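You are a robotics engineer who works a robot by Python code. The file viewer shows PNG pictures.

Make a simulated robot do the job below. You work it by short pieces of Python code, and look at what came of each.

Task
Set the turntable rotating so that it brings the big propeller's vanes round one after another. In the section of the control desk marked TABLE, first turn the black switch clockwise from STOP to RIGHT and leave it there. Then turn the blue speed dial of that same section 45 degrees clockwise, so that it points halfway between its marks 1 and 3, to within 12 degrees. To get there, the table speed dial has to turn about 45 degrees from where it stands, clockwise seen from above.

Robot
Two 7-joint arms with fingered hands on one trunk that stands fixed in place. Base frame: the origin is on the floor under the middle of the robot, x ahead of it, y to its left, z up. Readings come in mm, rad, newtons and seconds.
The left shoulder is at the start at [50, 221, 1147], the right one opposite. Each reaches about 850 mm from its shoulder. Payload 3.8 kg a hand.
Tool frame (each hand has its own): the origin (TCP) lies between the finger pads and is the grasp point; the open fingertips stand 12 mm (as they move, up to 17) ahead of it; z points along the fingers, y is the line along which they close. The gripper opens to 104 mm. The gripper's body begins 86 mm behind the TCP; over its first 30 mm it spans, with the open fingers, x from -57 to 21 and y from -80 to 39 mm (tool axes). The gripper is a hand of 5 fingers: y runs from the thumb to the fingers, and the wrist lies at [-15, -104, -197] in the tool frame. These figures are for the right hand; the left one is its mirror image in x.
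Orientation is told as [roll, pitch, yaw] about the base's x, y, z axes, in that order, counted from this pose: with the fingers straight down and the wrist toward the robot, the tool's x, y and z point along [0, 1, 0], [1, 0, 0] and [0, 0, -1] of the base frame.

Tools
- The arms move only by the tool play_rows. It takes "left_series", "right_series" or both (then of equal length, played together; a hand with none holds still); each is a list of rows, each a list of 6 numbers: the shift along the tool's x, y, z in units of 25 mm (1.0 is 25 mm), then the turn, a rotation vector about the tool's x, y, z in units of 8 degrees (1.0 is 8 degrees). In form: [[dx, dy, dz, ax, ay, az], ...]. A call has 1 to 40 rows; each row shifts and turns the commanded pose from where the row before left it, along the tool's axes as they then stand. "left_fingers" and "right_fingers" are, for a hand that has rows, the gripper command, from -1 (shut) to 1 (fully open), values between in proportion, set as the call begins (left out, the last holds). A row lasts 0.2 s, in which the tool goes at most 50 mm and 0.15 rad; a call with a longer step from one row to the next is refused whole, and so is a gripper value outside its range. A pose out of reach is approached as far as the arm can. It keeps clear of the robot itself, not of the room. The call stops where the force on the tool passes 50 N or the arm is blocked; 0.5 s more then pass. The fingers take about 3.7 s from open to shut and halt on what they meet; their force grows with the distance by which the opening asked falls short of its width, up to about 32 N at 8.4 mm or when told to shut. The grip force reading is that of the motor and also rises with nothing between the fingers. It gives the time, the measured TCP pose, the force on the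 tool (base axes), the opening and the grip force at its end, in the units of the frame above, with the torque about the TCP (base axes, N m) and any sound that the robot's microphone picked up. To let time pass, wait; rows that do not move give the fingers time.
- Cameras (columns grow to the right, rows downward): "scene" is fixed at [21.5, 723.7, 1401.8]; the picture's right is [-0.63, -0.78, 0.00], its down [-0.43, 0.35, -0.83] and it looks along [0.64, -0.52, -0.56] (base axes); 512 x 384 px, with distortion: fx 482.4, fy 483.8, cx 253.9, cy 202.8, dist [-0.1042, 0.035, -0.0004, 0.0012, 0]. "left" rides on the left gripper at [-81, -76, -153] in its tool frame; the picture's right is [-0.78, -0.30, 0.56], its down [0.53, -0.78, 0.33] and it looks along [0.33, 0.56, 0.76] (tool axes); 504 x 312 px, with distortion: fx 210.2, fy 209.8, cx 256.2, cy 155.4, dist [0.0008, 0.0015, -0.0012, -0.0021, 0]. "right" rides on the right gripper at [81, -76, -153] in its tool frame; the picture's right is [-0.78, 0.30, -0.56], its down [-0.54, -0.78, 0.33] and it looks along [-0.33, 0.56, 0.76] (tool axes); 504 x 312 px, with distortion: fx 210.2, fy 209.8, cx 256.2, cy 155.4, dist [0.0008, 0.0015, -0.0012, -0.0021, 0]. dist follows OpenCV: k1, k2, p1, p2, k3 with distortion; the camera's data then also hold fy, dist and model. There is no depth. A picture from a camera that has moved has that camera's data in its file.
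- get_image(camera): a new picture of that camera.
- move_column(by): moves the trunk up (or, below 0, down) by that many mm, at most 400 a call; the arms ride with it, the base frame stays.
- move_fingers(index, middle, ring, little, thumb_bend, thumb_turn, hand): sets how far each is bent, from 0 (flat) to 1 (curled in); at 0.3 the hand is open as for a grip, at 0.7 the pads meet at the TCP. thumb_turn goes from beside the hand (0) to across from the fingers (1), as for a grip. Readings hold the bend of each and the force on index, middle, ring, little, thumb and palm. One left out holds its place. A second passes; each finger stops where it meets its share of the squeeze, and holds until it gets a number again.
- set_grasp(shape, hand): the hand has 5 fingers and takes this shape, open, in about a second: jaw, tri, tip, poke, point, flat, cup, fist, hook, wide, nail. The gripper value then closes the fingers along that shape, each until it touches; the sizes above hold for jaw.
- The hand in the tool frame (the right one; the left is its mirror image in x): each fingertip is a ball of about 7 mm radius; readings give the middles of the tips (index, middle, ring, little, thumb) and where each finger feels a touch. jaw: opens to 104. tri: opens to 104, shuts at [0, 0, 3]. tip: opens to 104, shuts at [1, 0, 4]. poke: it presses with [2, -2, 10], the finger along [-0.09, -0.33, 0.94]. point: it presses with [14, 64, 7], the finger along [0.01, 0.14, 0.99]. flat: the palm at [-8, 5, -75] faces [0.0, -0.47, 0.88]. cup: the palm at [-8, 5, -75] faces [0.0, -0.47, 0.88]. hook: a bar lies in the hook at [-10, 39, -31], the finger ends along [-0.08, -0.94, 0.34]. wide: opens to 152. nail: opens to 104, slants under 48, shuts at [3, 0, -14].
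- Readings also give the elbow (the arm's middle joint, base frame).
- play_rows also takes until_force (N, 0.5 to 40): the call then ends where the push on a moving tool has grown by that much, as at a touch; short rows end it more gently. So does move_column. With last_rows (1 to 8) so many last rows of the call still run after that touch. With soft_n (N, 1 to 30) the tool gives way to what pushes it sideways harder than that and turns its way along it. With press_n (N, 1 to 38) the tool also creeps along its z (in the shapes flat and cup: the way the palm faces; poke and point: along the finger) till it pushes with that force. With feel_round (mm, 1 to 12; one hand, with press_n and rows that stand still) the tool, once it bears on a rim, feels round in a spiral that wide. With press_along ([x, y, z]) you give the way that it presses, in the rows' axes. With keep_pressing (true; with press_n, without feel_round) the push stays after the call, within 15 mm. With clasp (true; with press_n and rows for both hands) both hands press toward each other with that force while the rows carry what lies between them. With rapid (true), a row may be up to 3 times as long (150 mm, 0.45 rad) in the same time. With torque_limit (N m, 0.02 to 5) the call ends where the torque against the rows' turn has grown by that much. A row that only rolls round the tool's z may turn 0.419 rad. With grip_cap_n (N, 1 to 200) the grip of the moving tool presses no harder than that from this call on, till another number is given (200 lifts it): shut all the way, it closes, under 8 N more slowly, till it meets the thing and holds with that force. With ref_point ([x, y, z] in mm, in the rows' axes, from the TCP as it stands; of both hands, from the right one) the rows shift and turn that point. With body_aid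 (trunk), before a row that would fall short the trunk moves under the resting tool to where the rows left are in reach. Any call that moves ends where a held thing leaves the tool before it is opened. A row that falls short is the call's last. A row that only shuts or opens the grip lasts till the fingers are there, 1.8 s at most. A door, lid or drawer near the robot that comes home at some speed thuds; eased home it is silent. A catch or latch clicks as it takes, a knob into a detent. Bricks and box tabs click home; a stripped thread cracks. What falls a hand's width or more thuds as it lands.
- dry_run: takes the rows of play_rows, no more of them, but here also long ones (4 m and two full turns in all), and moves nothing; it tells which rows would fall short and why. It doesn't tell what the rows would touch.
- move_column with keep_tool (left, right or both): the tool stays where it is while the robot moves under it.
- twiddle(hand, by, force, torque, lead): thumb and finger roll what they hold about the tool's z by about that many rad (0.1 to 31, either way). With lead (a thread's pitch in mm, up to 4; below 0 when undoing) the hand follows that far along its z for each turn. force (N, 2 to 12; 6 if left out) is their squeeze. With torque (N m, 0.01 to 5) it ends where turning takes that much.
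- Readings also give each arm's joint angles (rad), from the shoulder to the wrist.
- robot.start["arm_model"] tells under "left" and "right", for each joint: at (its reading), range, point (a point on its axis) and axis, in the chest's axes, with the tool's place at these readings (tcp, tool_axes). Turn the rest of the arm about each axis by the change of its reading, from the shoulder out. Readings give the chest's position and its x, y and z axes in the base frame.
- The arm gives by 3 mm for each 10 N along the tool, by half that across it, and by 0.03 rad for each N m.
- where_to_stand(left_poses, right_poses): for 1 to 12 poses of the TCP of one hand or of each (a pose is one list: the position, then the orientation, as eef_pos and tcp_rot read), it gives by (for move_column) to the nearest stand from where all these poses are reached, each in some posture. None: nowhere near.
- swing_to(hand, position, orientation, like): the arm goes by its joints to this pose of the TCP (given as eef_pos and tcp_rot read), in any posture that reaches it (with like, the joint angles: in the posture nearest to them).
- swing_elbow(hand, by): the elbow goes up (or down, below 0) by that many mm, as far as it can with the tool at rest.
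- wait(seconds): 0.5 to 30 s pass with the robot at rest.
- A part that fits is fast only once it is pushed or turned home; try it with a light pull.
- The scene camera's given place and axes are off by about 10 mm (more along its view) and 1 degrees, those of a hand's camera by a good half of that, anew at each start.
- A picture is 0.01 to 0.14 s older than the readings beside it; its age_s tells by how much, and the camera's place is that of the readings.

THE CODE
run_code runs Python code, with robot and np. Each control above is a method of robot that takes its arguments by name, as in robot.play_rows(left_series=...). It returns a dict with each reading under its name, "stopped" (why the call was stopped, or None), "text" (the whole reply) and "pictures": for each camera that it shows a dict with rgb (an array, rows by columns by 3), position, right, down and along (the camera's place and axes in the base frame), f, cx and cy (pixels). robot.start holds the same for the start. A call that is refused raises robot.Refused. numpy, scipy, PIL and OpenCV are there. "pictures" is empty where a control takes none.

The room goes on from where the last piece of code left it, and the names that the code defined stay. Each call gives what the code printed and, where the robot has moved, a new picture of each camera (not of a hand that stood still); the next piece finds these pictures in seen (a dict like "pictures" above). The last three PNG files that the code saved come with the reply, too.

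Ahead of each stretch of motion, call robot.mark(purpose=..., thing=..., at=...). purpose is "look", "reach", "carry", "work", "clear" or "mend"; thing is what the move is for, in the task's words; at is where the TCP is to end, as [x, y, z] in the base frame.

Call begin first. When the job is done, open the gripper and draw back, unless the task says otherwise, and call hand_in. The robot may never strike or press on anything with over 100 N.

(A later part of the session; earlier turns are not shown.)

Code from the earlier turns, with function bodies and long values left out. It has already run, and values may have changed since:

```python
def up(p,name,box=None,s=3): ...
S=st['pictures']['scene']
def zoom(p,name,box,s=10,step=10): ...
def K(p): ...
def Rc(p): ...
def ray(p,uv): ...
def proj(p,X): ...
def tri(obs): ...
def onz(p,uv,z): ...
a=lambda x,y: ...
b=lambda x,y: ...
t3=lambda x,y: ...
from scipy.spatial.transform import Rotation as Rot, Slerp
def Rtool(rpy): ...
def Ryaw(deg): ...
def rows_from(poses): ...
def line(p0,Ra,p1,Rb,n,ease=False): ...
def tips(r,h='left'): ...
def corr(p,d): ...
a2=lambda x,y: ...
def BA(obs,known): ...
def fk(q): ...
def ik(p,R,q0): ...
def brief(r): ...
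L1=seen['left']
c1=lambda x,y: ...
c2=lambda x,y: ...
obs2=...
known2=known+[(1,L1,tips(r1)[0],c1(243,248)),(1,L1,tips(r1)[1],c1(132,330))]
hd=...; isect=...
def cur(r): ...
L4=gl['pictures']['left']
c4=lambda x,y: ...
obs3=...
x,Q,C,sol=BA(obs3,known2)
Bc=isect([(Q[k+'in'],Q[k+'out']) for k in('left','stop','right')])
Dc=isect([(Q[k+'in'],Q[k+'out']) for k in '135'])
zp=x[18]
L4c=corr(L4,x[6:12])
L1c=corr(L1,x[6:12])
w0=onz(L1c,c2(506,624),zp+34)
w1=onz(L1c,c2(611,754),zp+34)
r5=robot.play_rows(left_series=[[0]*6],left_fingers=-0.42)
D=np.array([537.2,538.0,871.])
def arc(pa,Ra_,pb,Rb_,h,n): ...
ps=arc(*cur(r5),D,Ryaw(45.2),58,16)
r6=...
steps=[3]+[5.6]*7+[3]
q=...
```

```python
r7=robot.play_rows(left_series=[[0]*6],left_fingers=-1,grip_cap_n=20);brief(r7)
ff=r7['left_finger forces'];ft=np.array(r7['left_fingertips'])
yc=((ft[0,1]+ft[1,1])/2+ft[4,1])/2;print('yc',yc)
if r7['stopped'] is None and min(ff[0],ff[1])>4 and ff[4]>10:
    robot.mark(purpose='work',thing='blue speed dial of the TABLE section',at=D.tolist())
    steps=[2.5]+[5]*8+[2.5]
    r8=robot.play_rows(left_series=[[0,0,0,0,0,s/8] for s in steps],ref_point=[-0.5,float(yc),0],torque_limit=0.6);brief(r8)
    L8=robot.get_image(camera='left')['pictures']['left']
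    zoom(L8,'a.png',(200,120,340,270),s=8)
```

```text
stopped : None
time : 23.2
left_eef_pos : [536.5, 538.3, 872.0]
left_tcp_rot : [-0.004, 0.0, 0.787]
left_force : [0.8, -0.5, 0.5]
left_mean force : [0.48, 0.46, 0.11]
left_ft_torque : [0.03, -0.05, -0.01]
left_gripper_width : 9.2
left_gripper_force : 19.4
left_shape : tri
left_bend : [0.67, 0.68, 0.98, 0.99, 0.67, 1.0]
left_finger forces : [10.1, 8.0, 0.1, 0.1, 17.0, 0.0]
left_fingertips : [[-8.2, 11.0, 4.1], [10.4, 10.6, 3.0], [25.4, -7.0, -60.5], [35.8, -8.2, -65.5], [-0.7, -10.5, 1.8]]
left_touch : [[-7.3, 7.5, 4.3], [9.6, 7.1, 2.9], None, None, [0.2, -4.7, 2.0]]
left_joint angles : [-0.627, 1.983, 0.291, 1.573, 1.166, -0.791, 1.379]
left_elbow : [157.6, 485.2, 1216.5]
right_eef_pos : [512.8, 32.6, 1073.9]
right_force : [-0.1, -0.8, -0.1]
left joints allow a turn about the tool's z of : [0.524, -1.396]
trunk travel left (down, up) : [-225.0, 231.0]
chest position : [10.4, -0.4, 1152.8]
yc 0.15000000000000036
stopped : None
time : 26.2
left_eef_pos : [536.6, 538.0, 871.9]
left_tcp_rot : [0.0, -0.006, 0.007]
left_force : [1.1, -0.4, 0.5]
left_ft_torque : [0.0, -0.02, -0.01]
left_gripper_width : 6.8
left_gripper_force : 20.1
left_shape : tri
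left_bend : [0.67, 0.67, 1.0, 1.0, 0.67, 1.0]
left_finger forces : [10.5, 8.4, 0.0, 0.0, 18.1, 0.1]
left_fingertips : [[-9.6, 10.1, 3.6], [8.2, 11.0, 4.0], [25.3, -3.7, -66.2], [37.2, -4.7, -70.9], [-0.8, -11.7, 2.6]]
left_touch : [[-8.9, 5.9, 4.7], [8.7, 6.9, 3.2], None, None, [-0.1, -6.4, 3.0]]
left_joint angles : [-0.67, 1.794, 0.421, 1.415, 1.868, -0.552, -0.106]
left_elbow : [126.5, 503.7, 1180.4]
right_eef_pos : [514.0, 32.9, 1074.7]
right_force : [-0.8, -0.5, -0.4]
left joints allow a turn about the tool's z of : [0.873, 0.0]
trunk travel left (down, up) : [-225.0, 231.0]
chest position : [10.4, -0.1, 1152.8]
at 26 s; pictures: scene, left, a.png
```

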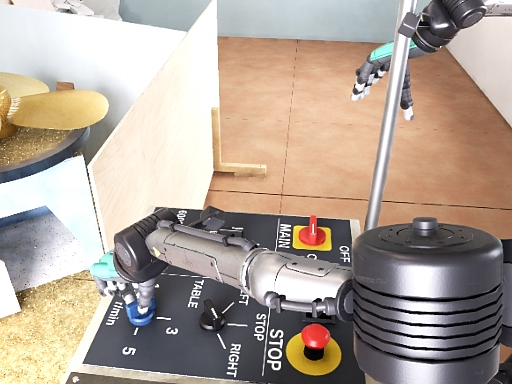

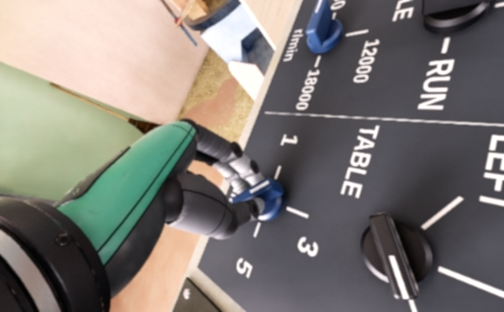

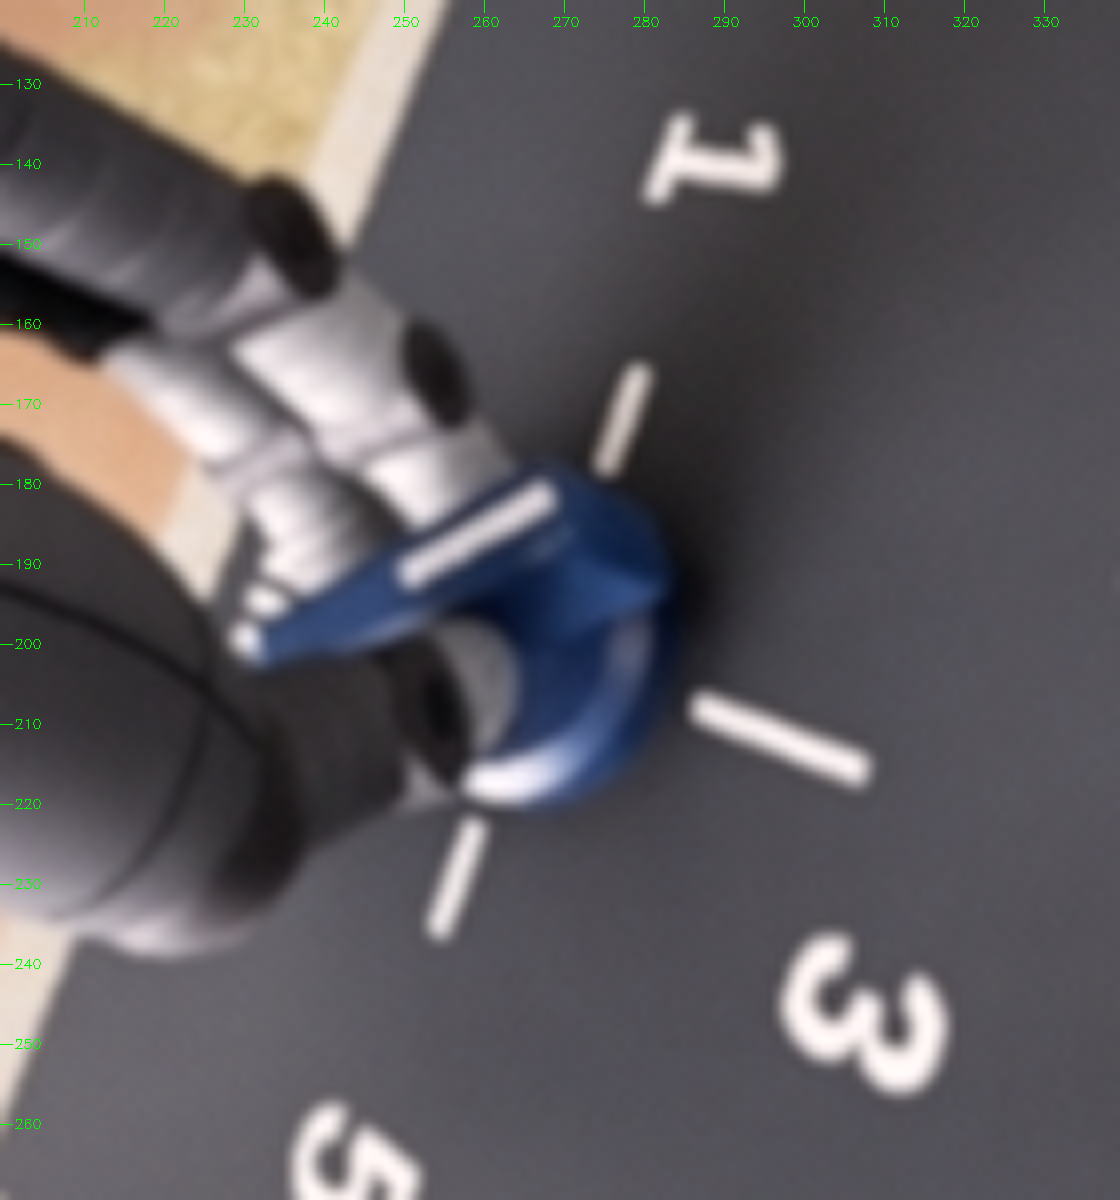

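```python
L8c=corr(L8,x[6:12])
H=lambda p,u0,u1,z:hd(onz(p,u1,z)-onz(p,u0,z))
print('pointer',H(L8c,c4(402,577),c4(552,492),zp+34),'mark1',H(L8c,c4(438,938),c4(641,365),zp),'mark3',H(L8c,c4(693,705),c4(870,773),zp))
```

```text
pointer -92.1 mark1 -44.7 mark3 -134.6
at 26 s; pictures: none, as the robot has not moved
```

```python
E=np.array([510,530,1000.])
robot.mark(purpose='clear',thing='blue speed dial of the TABLE section',at=E.tolist())
r9=robot.play_rows(left_series=[[0]*6],left_fingers=-0.42);print(r9['left_gripper_width'],r9['left_finger forces'])
if r9['left_gripper_width']>24:
    pa,Rq=cur(r9);ts=np.linspace(0,1,11);ts=0.4*ts+0.6*(3*ts**2-2*ts**3)
    ps=[(pa+(E-pa)*np.array([t**3,t**3,t]),Rq) for t in ts]
    r10=robot.play_rows(left_series=rows_from(ps),left_fingers=1);brief(r10)
    L10=robot.get_image(camera='left')['pictures']['left'];S10=robot.get_image(camera='scene')['pictures']['scene']
    zoom(L10,'a.png',(270,170,430,300),s=8);zoom(S10,'b.png',(100,190,380,384),s=5)
```

```text
30.1 [0.1, 0.1, 0.0, 0.1, 0.0, 0.0]
stopped : None
time : 30.8
left_eef_pos : [510.9, 530.1, 1000.5]
left_tcp_rot : [0.001, -0.007, 0.005]
left_force : [0.7, 0.3, -0.1]
left_ft_torque : [-0.02, 0.0, 0.02]
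left_gripper_width : 95.9
left_gripper_force : 0.1
left_shape : tri
left_bend : [0.31, 0.3, 0.95, 0.96, 0.35, 0.97]
left_finger forces : [0.0, 0.0, 0.0, 0.1, 0.1, 0.0]
left_fingertips : [[-8.9, 58.1, 2.8], [9.2, 58.4, 3.9], [25.3, -7.5, -56.0], [35.5, -7.3, -61.7], [0.9, -59.6, 1.3]]
left_joint angles : [-0.215, 1.574, 0.496, 1.566, 1.573, -1.058, 0.002]
left_elbow : [80.3, 510.8, 1152.9]
right_eef_pos : [513.8, 32.6, 1074.7]
right_force : [0.3, 0.6, -0.6]
left joints allow a turn about the tool's z of : [1.396, -2.793]
trunk travel left (down, up) : [-225.0, 231.0]
chest position : [10.2, -0.4, 1152.8]
at 31 s; pictures: scene, left, a.png, b.png
```

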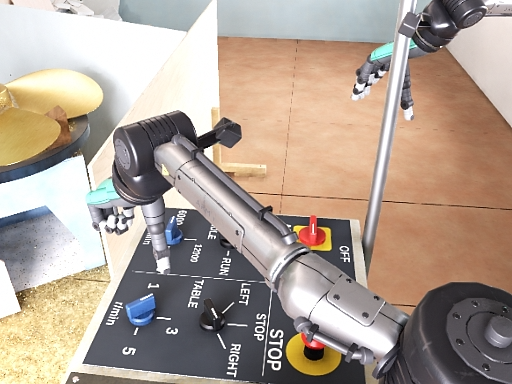

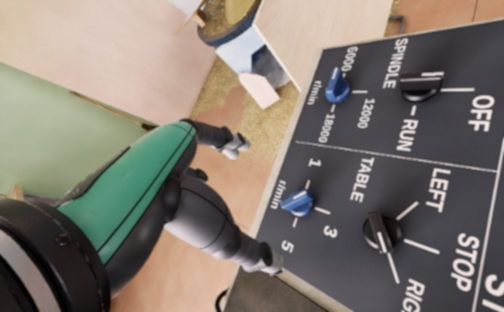

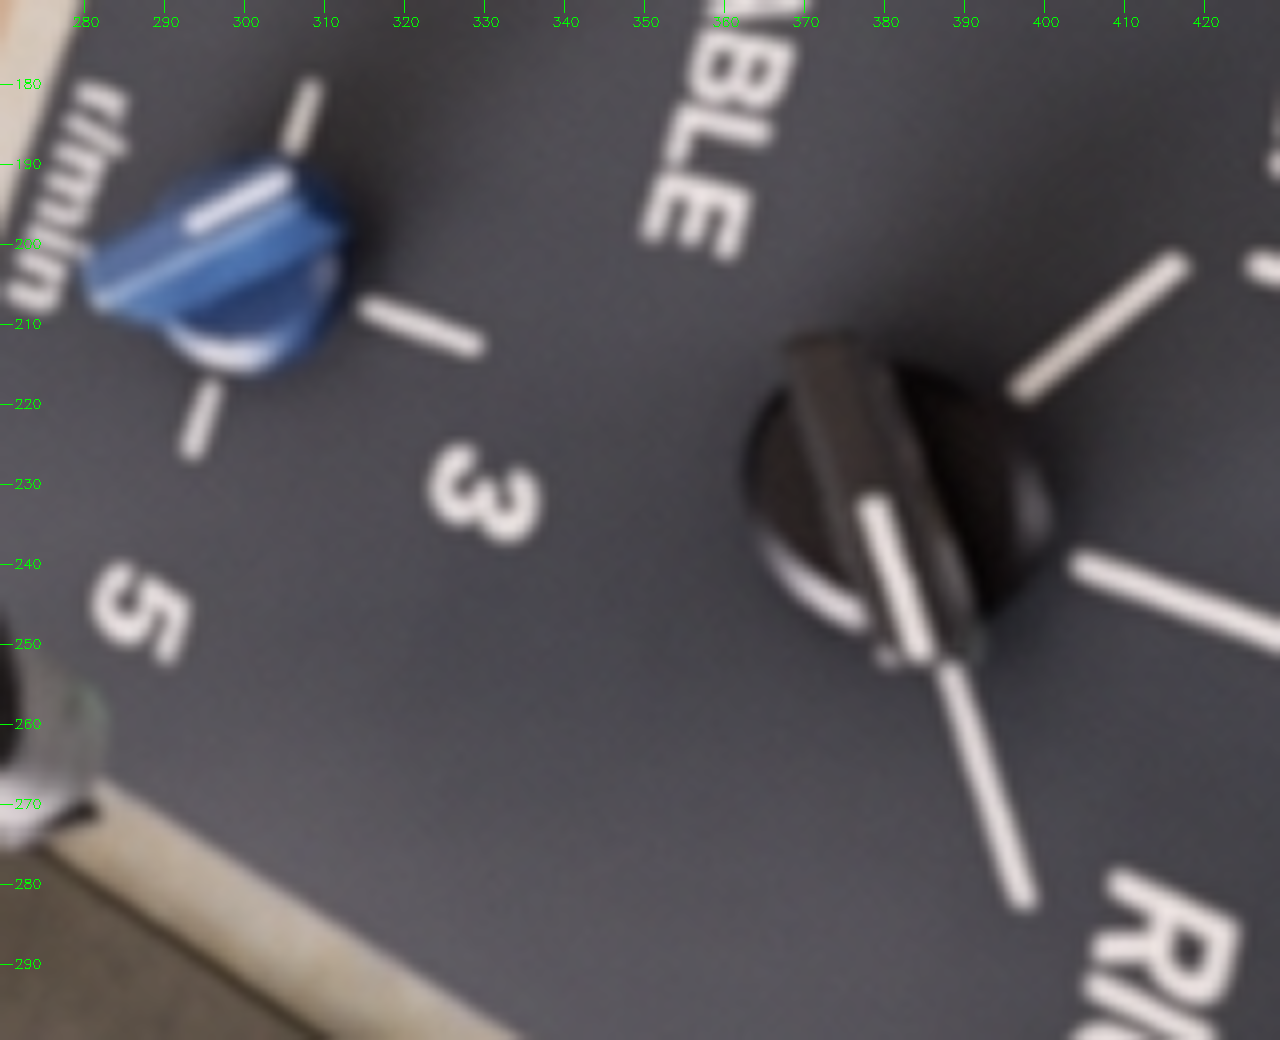

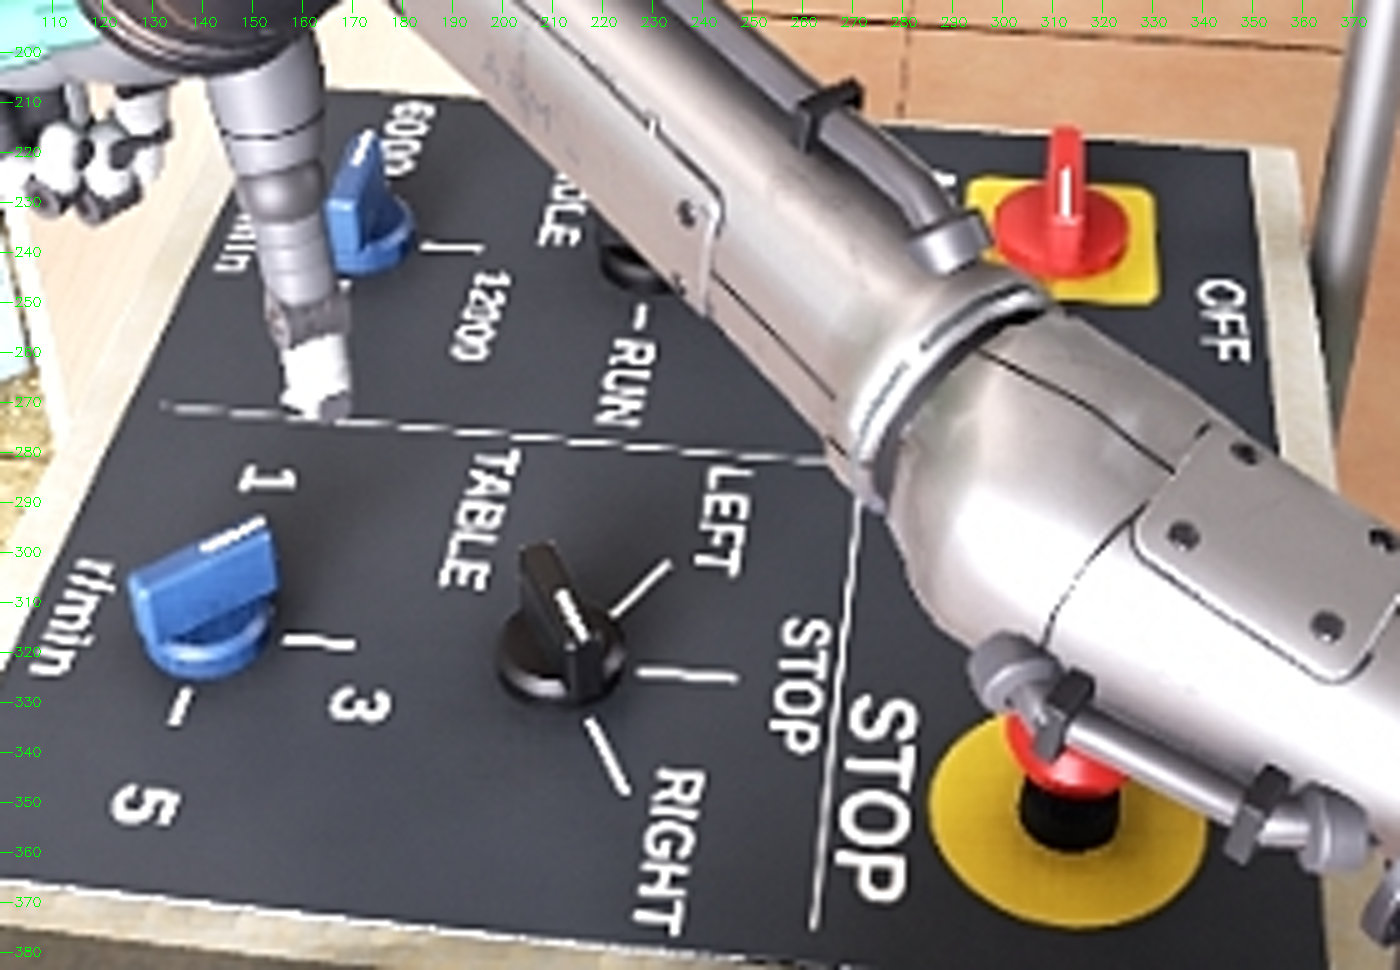

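```python
c5=lambda x,y:(270+x/8-.5,170+y/8-.5);Lf=corr(L10,x[6:12])
print('dial',H(Lf,c5(188,228),c5(290,177),zp+34),'m1',H(Lf,c5(191,460),c5(313,80),zp),'m3',H(Lf,c5(361,304),c5(484,349),zp))
print('switch',H(Lf,c5(872,496),c5(923,661),zp+34),'RIGHT',H(Lf,c5(948,666),c5(1025,910),zp))
S11=robot.get_image(camera='scene')['pictures']['scene']
up(np.hstack([p['rgb'][50:384,0:260] for p in (S,S10,S11)]),'a.png',s=2)
```

```text
dial -92.3 m1 -44.4 m3 -135.5
switch 164.4 RIGHT 164.4
at 33 s; pictures: a.png
```

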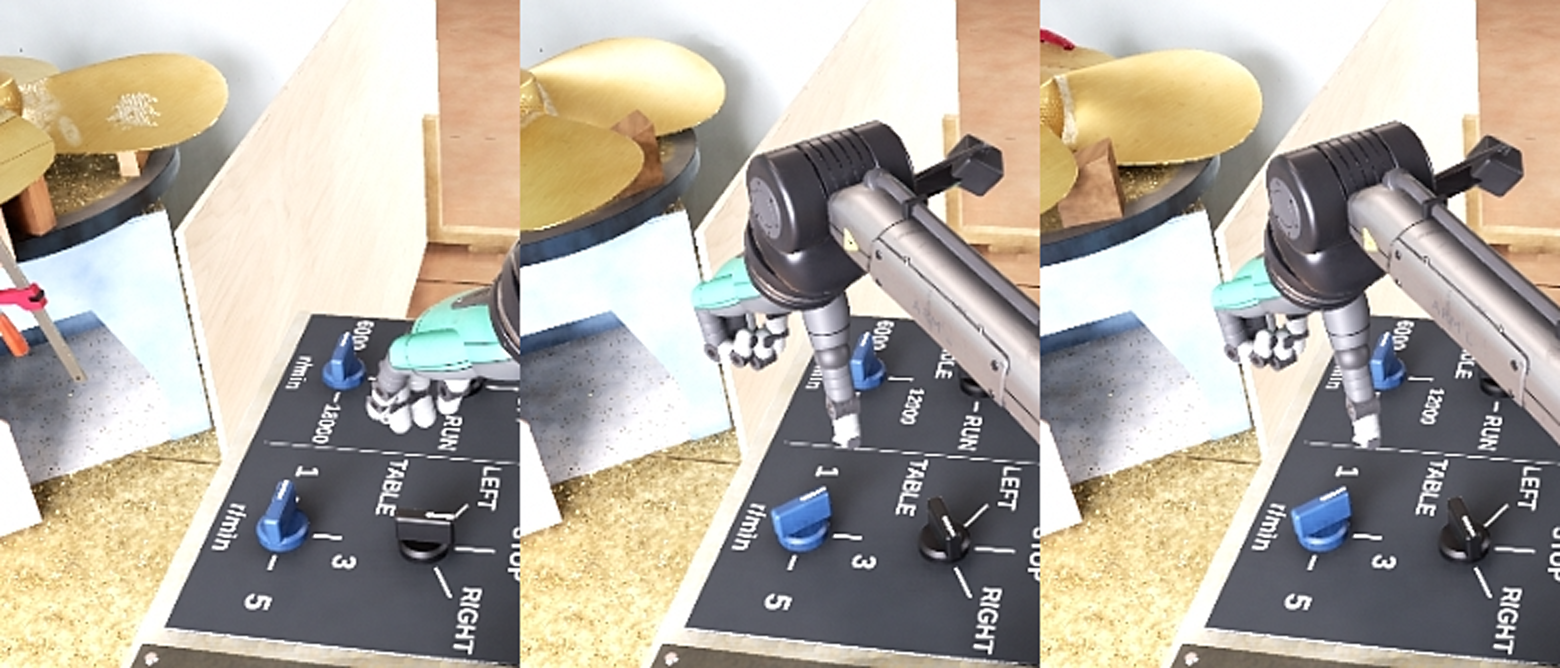

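Request:
hand_in()

```text
Handed in.
```

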